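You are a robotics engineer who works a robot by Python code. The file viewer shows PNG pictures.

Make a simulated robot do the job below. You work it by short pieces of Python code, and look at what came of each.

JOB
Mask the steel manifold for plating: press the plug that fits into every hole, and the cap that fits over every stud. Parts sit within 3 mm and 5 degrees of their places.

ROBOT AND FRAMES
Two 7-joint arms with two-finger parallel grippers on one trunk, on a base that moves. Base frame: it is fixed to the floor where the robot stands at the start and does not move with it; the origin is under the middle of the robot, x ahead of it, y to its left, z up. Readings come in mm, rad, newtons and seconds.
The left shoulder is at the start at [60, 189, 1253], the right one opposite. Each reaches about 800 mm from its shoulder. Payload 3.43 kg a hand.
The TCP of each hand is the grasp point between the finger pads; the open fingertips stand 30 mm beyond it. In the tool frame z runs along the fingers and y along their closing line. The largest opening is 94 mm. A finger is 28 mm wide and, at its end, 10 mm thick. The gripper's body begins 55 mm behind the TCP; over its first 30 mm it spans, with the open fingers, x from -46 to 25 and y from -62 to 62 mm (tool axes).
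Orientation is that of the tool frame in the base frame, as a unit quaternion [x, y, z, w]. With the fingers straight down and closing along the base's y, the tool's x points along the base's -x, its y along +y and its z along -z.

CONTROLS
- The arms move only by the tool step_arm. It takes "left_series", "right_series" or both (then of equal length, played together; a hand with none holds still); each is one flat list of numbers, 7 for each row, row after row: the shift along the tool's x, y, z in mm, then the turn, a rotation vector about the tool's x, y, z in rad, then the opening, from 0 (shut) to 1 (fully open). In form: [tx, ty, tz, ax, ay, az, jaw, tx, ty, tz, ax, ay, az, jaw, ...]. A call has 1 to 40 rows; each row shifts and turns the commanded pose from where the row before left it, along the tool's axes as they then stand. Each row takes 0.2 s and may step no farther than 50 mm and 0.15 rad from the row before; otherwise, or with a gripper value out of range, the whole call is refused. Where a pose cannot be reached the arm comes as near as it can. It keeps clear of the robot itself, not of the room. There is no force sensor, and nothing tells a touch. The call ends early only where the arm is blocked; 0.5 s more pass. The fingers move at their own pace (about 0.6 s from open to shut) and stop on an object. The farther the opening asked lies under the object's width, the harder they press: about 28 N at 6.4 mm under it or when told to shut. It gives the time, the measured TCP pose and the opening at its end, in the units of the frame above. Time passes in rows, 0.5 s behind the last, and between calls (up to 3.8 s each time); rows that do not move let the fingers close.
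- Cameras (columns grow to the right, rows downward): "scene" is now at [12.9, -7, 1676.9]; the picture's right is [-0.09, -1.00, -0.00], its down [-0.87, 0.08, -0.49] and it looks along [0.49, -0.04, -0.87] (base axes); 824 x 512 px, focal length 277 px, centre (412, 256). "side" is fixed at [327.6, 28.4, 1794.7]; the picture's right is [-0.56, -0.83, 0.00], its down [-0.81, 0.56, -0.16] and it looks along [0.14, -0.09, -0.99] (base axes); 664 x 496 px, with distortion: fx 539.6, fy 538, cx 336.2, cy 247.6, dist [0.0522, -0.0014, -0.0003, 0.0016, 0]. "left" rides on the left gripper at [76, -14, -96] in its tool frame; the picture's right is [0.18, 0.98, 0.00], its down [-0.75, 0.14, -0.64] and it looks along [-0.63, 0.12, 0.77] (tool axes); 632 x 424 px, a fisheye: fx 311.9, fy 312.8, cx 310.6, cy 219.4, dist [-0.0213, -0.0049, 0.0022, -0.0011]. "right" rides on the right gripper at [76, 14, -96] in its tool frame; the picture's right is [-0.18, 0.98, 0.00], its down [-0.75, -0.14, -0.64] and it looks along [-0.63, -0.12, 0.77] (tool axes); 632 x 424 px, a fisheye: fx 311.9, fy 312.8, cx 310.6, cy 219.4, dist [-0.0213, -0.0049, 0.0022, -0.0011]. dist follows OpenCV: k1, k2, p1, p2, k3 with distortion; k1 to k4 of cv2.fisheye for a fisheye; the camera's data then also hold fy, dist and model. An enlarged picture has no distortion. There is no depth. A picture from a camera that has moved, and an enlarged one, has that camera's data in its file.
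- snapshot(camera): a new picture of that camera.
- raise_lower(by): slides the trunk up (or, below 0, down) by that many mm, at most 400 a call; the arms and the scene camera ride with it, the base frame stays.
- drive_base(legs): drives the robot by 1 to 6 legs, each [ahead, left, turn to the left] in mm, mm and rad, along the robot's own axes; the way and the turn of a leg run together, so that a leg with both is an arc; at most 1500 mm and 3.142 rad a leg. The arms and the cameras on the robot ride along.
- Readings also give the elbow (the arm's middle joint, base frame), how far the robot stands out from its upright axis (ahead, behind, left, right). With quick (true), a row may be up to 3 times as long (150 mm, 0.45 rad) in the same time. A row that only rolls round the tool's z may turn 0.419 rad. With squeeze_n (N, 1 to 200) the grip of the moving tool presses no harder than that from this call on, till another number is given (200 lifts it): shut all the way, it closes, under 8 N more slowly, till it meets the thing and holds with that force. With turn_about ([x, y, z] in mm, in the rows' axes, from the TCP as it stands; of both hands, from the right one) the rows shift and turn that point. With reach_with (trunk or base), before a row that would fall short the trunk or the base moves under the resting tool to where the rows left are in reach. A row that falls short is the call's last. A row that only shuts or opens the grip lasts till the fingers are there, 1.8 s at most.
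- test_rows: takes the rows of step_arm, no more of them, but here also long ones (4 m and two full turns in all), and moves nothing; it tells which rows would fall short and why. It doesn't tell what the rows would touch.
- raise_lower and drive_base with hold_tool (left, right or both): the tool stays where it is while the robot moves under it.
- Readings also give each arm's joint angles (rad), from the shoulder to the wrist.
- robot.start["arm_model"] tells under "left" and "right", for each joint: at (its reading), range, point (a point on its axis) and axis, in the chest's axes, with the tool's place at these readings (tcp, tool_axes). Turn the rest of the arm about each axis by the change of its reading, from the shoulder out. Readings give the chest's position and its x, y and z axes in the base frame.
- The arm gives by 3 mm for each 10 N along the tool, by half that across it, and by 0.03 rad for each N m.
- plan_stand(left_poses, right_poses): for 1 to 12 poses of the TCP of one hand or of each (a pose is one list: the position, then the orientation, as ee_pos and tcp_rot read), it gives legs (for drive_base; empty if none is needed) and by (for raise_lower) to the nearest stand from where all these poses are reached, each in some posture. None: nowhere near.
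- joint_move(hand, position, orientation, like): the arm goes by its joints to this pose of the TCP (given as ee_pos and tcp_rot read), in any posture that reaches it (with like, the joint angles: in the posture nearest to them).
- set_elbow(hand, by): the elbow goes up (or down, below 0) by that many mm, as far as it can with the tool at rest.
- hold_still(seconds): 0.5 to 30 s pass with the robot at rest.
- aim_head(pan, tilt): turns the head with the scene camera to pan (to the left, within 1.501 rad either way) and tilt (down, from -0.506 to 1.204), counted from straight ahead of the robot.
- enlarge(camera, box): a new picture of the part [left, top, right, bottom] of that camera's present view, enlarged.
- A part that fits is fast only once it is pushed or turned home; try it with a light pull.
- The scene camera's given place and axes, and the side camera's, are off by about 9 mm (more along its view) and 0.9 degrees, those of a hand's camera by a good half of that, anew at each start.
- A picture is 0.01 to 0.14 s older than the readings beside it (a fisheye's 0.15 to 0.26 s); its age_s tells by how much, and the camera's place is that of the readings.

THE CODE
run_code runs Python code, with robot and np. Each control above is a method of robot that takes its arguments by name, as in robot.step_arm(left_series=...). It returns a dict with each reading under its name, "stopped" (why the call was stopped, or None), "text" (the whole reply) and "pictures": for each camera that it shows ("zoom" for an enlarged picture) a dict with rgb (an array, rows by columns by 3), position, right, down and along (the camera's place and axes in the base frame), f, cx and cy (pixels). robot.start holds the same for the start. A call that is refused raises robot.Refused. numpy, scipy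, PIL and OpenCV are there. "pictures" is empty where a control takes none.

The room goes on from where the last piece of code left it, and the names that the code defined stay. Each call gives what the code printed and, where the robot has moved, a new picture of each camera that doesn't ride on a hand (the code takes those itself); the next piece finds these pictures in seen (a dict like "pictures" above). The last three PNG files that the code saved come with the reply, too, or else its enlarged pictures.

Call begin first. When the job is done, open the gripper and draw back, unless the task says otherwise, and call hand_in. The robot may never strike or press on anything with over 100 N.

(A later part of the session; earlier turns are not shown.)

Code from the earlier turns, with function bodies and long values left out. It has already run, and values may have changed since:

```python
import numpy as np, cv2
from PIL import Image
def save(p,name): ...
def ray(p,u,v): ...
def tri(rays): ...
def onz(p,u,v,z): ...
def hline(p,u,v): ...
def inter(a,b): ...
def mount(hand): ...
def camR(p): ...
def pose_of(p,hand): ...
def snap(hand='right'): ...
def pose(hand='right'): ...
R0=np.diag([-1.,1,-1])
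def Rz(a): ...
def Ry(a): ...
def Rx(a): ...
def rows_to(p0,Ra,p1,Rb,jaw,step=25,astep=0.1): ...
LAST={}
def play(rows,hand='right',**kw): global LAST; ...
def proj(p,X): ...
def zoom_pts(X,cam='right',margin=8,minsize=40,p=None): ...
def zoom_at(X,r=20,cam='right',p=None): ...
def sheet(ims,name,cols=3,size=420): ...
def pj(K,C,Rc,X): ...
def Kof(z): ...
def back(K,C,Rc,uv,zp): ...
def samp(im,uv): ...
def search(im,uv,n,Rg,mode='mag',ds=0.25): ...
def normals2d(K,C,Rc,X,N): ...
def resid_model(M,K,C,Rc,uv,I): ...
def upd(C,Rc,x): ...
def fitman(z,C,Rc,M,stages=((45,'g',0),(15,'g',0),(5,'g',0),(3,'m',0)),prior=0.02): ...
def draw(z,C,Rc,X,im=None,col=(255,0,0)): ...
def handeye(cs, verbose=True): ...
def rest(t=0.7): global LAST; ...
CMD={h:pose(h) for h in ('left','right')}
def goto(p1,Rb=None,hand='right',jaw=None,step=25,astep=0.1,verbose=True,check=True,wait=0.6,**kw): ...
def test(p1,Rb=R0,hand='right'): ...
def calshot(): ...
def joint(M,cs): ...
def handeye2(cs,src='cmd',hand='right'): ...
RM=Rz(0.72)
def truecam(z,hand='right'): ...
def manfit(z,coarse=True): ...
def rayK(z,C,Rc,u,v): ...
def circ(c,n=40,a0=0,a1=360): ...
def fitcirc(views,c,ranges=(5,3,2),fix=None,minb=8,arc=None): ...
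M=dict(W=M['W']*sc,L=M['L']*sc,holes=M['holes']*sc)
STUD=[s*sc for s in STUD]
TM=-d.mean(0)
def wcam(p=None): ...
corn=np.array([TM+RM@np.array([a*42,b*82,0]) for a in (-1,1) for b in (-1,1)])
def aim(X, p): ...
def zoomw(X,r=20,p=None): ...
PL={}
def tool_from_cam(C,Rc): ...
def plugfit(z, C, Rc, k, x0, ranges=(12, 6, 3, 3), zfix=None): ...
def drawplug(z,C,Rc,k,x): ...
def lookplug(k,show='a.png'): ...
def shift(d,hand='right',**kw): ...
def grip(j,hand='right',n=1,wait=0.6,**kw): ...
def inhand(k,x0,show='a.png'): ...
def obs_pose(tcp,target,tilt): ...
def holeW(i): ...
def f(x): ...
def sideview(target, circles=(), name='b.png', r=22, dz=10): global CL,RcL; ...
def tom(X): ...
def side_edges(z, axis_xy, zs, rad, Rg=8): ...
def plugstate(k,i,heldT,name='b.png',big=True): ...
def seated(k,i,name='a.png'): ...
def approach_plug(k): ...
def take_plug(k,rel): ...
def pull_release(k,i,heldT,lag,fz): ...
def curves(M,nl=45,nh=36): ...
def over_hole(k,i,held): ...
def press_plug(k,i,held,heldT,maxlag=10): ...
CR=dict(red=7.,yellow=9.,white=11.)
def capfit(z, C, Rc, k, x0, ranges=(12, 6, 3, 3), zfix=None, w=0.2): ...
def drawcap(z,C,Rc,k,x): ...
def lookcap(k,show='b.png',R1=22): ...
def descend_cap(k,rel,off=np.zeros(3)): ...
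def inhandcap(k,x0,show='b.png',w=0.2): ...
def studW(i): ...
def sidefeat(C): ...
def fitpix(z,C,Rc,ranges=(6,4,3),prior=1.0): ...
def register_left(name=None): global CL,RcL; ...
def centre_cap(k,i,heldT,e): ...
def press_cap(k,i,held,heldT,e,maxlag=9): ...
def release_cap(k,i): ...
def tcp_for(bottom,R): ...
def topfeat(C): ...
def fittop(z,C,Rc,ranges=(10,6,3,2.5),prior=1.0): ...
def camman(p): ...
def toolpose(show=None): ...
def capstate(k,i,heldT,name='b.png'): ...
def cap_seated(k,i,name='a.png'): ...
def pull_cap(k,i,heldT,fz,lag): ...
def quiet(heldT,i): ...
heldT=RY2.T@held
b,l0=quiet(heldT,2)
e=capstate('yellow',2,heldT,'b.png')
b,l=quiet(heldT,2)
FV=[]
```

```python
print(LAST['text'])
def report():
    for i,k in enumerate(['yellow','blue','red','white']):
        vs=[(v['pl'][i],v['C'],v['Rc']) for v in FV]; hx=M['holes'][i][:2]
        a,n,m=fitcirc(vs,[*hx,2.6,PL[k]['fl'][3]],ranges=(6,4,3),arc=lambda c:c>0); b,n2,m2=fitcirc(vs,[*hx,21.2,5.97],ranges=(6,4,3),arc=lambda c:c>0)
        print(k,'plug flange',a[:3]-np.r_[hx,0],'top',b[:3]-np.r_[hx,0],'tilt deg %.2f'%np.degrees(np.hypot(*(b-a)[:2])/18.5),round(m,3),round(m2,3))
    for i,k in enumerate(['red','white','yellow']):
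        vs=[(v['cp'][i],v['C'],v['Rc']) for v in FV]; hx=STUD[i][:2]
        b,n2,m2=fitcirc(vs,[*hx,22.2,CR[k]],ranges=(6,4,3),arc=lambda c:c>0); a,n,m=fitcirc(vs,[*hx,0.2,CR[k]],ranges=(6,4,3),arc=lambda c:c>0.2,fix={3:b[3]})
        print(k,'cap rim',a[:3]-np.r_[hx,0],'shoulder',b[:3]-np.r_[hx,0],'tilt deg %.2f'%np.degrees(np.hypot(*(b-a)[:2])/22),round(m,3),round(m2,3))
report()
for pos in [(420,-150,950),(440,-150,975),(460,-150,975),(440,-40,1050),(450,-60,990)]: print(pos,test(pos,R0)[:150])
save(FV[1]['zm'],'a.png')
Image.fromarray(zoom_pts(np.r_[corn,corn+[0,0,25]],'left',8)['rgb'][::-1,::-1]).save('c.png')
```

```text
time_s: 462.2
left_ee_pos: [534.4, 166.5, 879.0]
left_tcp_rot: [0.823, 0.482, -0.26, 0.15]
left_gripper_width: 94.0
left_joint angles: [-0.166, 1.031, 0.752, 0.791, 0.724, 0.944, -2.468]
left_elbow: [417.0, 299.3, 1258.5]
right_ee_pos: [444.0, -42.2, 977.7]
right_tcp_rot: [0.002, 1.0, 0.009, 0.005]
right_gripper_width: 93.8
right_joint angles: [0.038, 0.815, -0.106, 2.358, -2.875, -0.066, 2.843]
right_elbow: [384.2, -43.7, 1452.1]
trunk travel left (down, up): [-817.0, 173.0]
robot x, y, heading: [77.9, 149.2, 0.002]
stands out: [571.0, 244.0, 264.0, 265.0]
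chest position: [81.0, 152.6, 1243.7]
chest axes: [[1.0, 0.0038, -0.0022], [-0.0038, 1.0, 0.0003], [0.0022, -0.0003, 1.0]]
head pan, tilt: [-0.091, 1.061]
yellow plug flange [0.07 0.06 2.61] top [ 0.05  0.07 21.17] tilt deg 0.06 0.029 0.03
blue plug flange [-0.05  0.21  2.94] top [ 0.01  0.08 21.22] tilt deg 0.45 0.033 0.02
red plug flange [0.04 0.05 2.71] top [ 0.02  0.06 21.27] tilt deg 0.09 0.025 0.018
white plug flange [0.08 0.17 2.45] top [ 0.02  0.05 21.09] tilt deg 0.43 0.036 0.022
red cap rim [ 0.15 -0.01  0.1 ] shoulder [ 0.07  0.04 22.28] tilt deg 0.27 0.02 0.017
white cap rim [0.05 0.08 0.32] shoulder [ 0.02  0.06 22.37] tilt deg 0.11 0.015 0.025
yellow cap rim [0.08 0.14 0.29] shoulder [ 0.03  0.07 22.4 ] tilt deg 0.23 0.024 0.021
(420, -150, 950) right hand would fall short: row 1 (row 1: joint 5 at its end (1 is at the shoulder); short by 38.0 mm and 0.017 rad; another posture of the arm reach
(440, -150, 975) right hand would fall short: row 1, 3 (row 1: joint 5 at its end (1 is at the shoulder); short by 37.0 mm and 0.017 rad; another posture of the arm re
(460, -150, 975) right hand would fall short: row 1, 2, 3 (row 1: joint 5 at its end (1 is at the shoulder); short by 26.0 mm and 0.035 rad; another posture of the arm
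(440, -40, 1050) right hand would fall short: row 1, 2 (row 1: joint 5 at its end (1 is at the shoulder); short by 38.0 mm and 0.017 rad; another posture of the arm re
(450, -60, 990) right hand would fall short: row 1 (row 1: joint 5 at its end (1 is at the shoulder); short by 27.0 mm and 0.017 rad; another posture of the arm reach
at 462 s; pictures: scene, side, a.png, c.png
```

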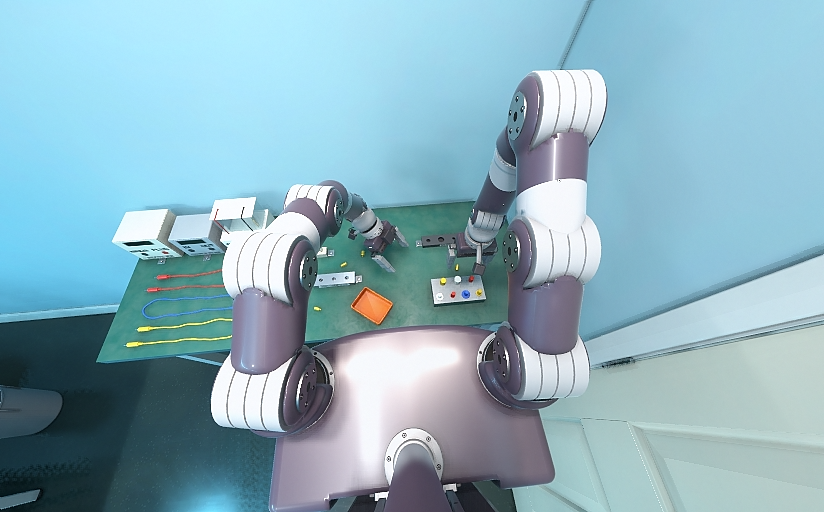

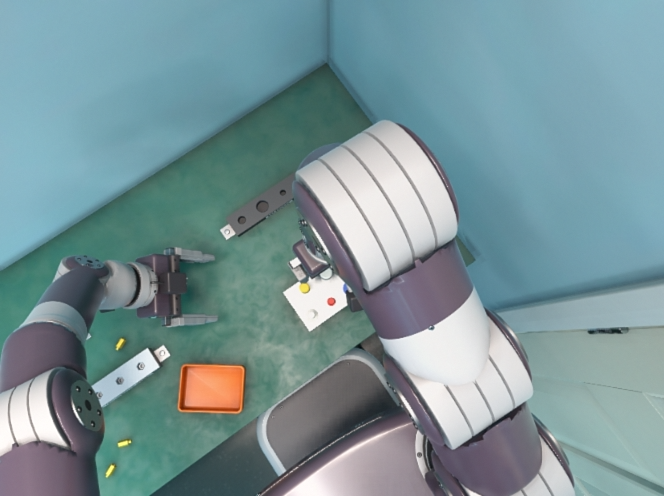

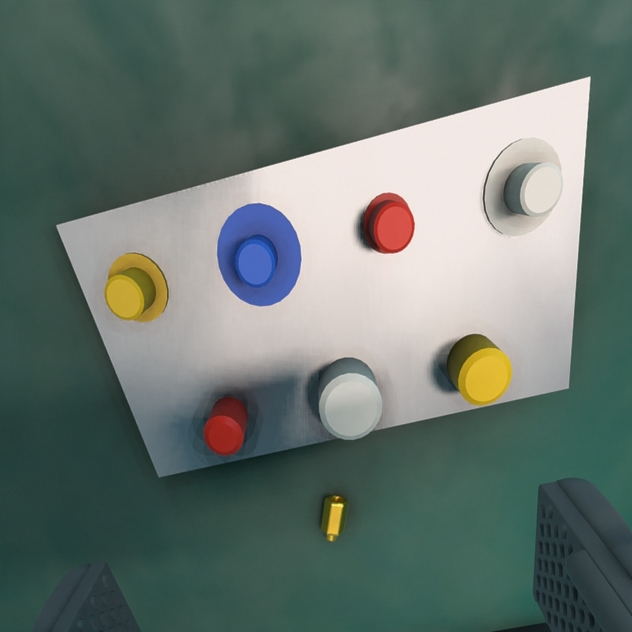

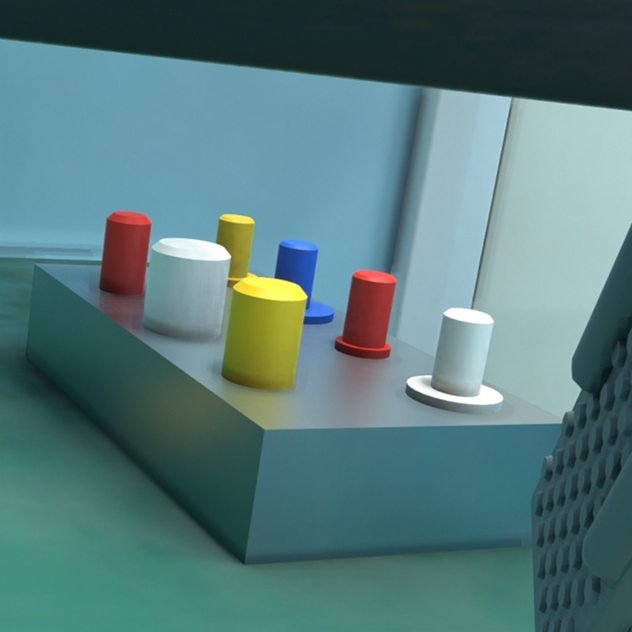

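```python
r=robot.raise_lower(by=110); print(r['stopped'],r['right_ee_pos'],r['left_ee_pos']); rest()
CMD['left']=pose('left'); shift([-20,40,80],'left')
try:
    r=robot.joint_move(hand='right',position=[440,-45,1090],orientation=[0,1,0,0],like=[0.03,0.5,0.3,2.0,0.0,0.35,-0.03]); print(r['text'])
except robot.Refused as ex: print('refused',ex)
rest(); CMD['right']=pose('right')
print(test((400,-165,985),R0))
```

```text
None [443.3, -43.7, 1087.6] [534.9, 166.5, 989.2]
left cmd [ 515.97  206.63 1069.81] cam-cmd [-1.97  1.82 -0.36] [-0.01 -0.1   0.09] read-cmd [-2.47  1.47  1.39] w 94.0
time_s: 470.2
left_ee_pos: [513.7, 208.1, 1071.3]
left_tcp_rot: [0.823, 0.482, -0.26, 0.15]
left_gripper_width: 94.0
left_joint angles: [-0.079, 0.667, 0.724, 1.196, 0.682, 0.967, -2.519]
left_elbow: [398.7, 324.8, 1450.4]
right_ee_pos: [439.4, -45.5, 1089.1]
right_tcp_rot: [0.001, 1.0, -0.001, 0.0]
right_gripper_width: 93.8
right_joint angles: [0.035, 0.695, -0.042, 2.347, -0.01, 0.141, -0.017]
right_elbow: [362.1, -41.1, 1559.6]
trunk travel left (down, up): [-927.0, 63.0]
robot x, y, heading: [77.9, 149.2, 0.002]
stands out: [551.0, 244.0, 259.0, 265.0]
chest position: [81.6, 151.9, 1331.8]
chest axes: [[1.0, 0.0038, -0.002], [-0.0038, 1.0, 0.0001], [0.002, -0.0001, 1.0]]
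head pan, tilt: [-0.091, 1.061]
every row is in reach
at 471 s; pictures: scene, side
```

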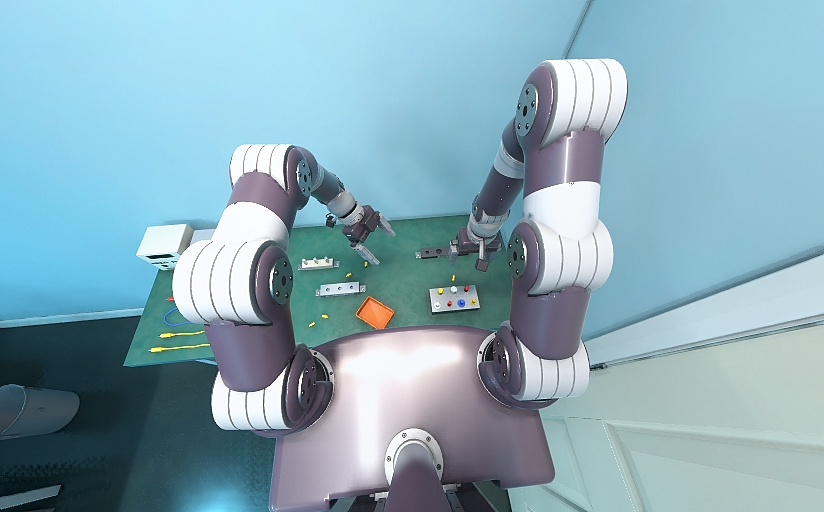

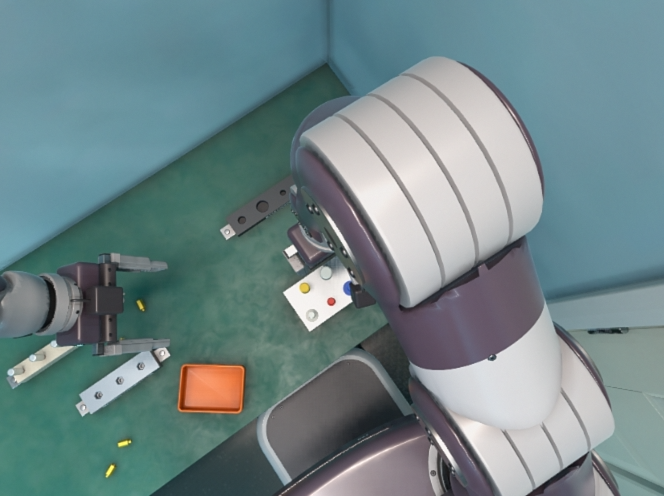

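```python
goto((385,-150,975),Rz(35)@R0); print('-> y',LAST['robot x, y, heading'][1]-LAST['stands out'][3])
p=snap(); save(zoom_pts(aim(np.r_[corn,corn-[0,0,32]],p),margin=10,p=p),'a.png')
goto((400,-60,1120),R0); rest(2.0)
p=snap(); save(zoom_pts(aim(np.r_[corn,corn-[0,0,32]],p),margin=25,p=p),'b.png')
print(LAST['text'])
```

```text
right cmd [ 385. -150.  975.] cam-cmd [-1.24 -1.75 -1.72] [ 0.06  0.21 -0.01] read-cmd [ 0.1  0.  -1.8] w 93.8
-> y -228.8
right cmd [ 400.  -60. 1120.] cam-cmd [-1.19  0.35 -0.54] [0.05 0.32 0.2 ] read-cmd [0.8 0.6 0. ] w 93.8
time_s: 478.6
left_ee_pos: [513.0, 207.8, 1069.9]
left_tcp_rot: [0.823, 0.483, -0.26, 0.15]
left_gripper_width: 94.0
left_joint angles: [-0.079, 0.709, 0.73, 1.169, 0.691, 0.949, -2.536]
left_elbow: [401.0, 321.4, 1453.9]
right_ee_pos: [400.8, -59.4, 1120.0]
right_tcp_rot: [-0.002, 1.0, 0.001, -0.001]
right_gripper_width: 93.8
right_joint angles: [0.094, 0.565, 0.04, 2.452, 0.012, 0.084, -0.108]
right_elbow: [339.8, -54.2, 1590.4]
trunk travel left (down, up): [-919.0, 71.0]
robot x, y, heading: [77.9, 149.2, 0.002]
stands out: [551.0, 244.0, 259.0, 276.0]
chest position: [80.5, 154.1, 1345.9]
chest axes: [[1.0, 0.0038, -0.0018], [-0.0038, 1.0, 0.0003], [0.0018, -0.0002, 1.0]]
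head pan, tilt: [-0.091, 1.061]
at 479 s; pictures: scene, side, a.png, b.png
```

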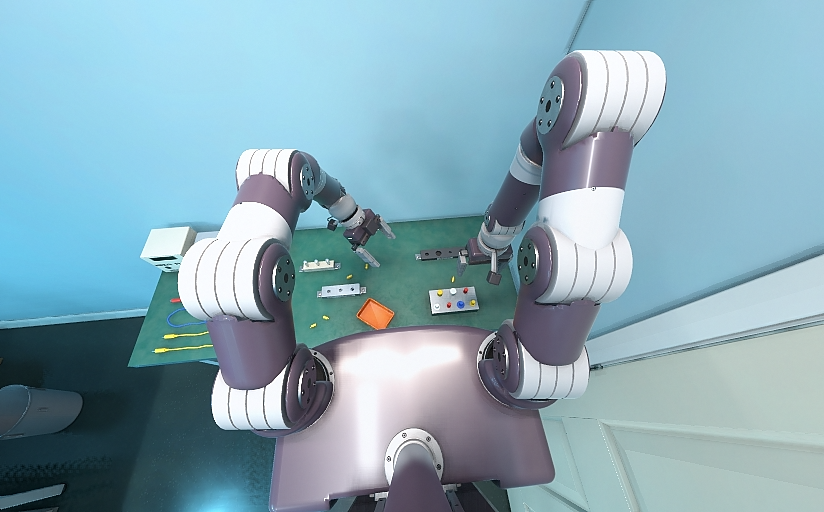

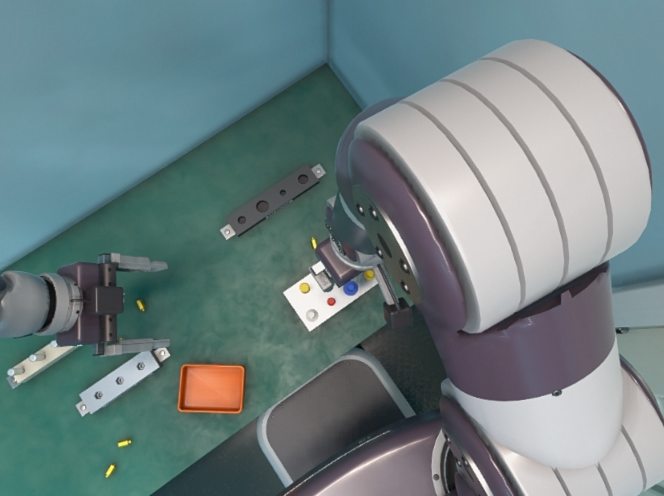

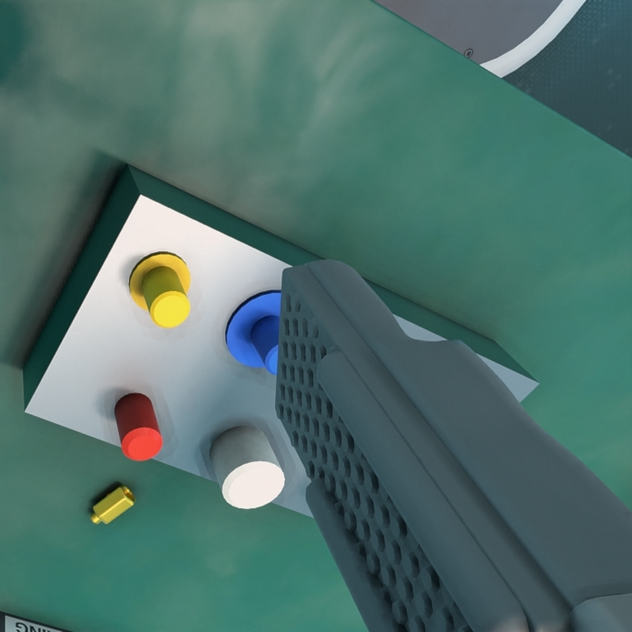

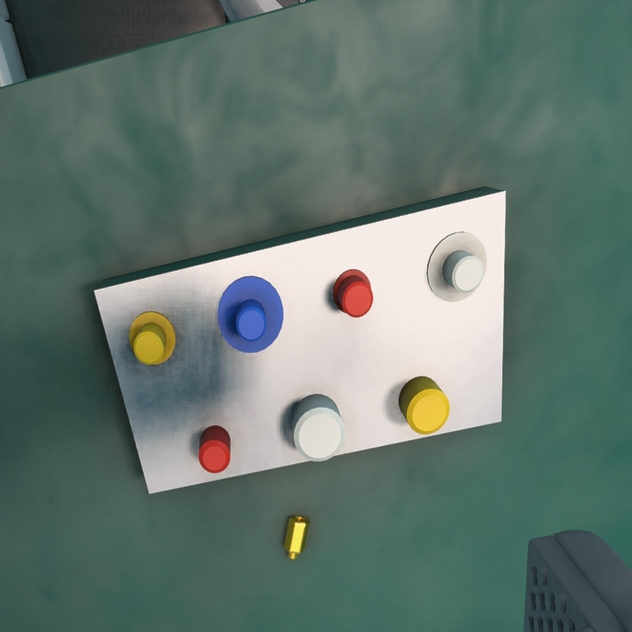

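Request:
hand_in()

```text
Handed in.
```

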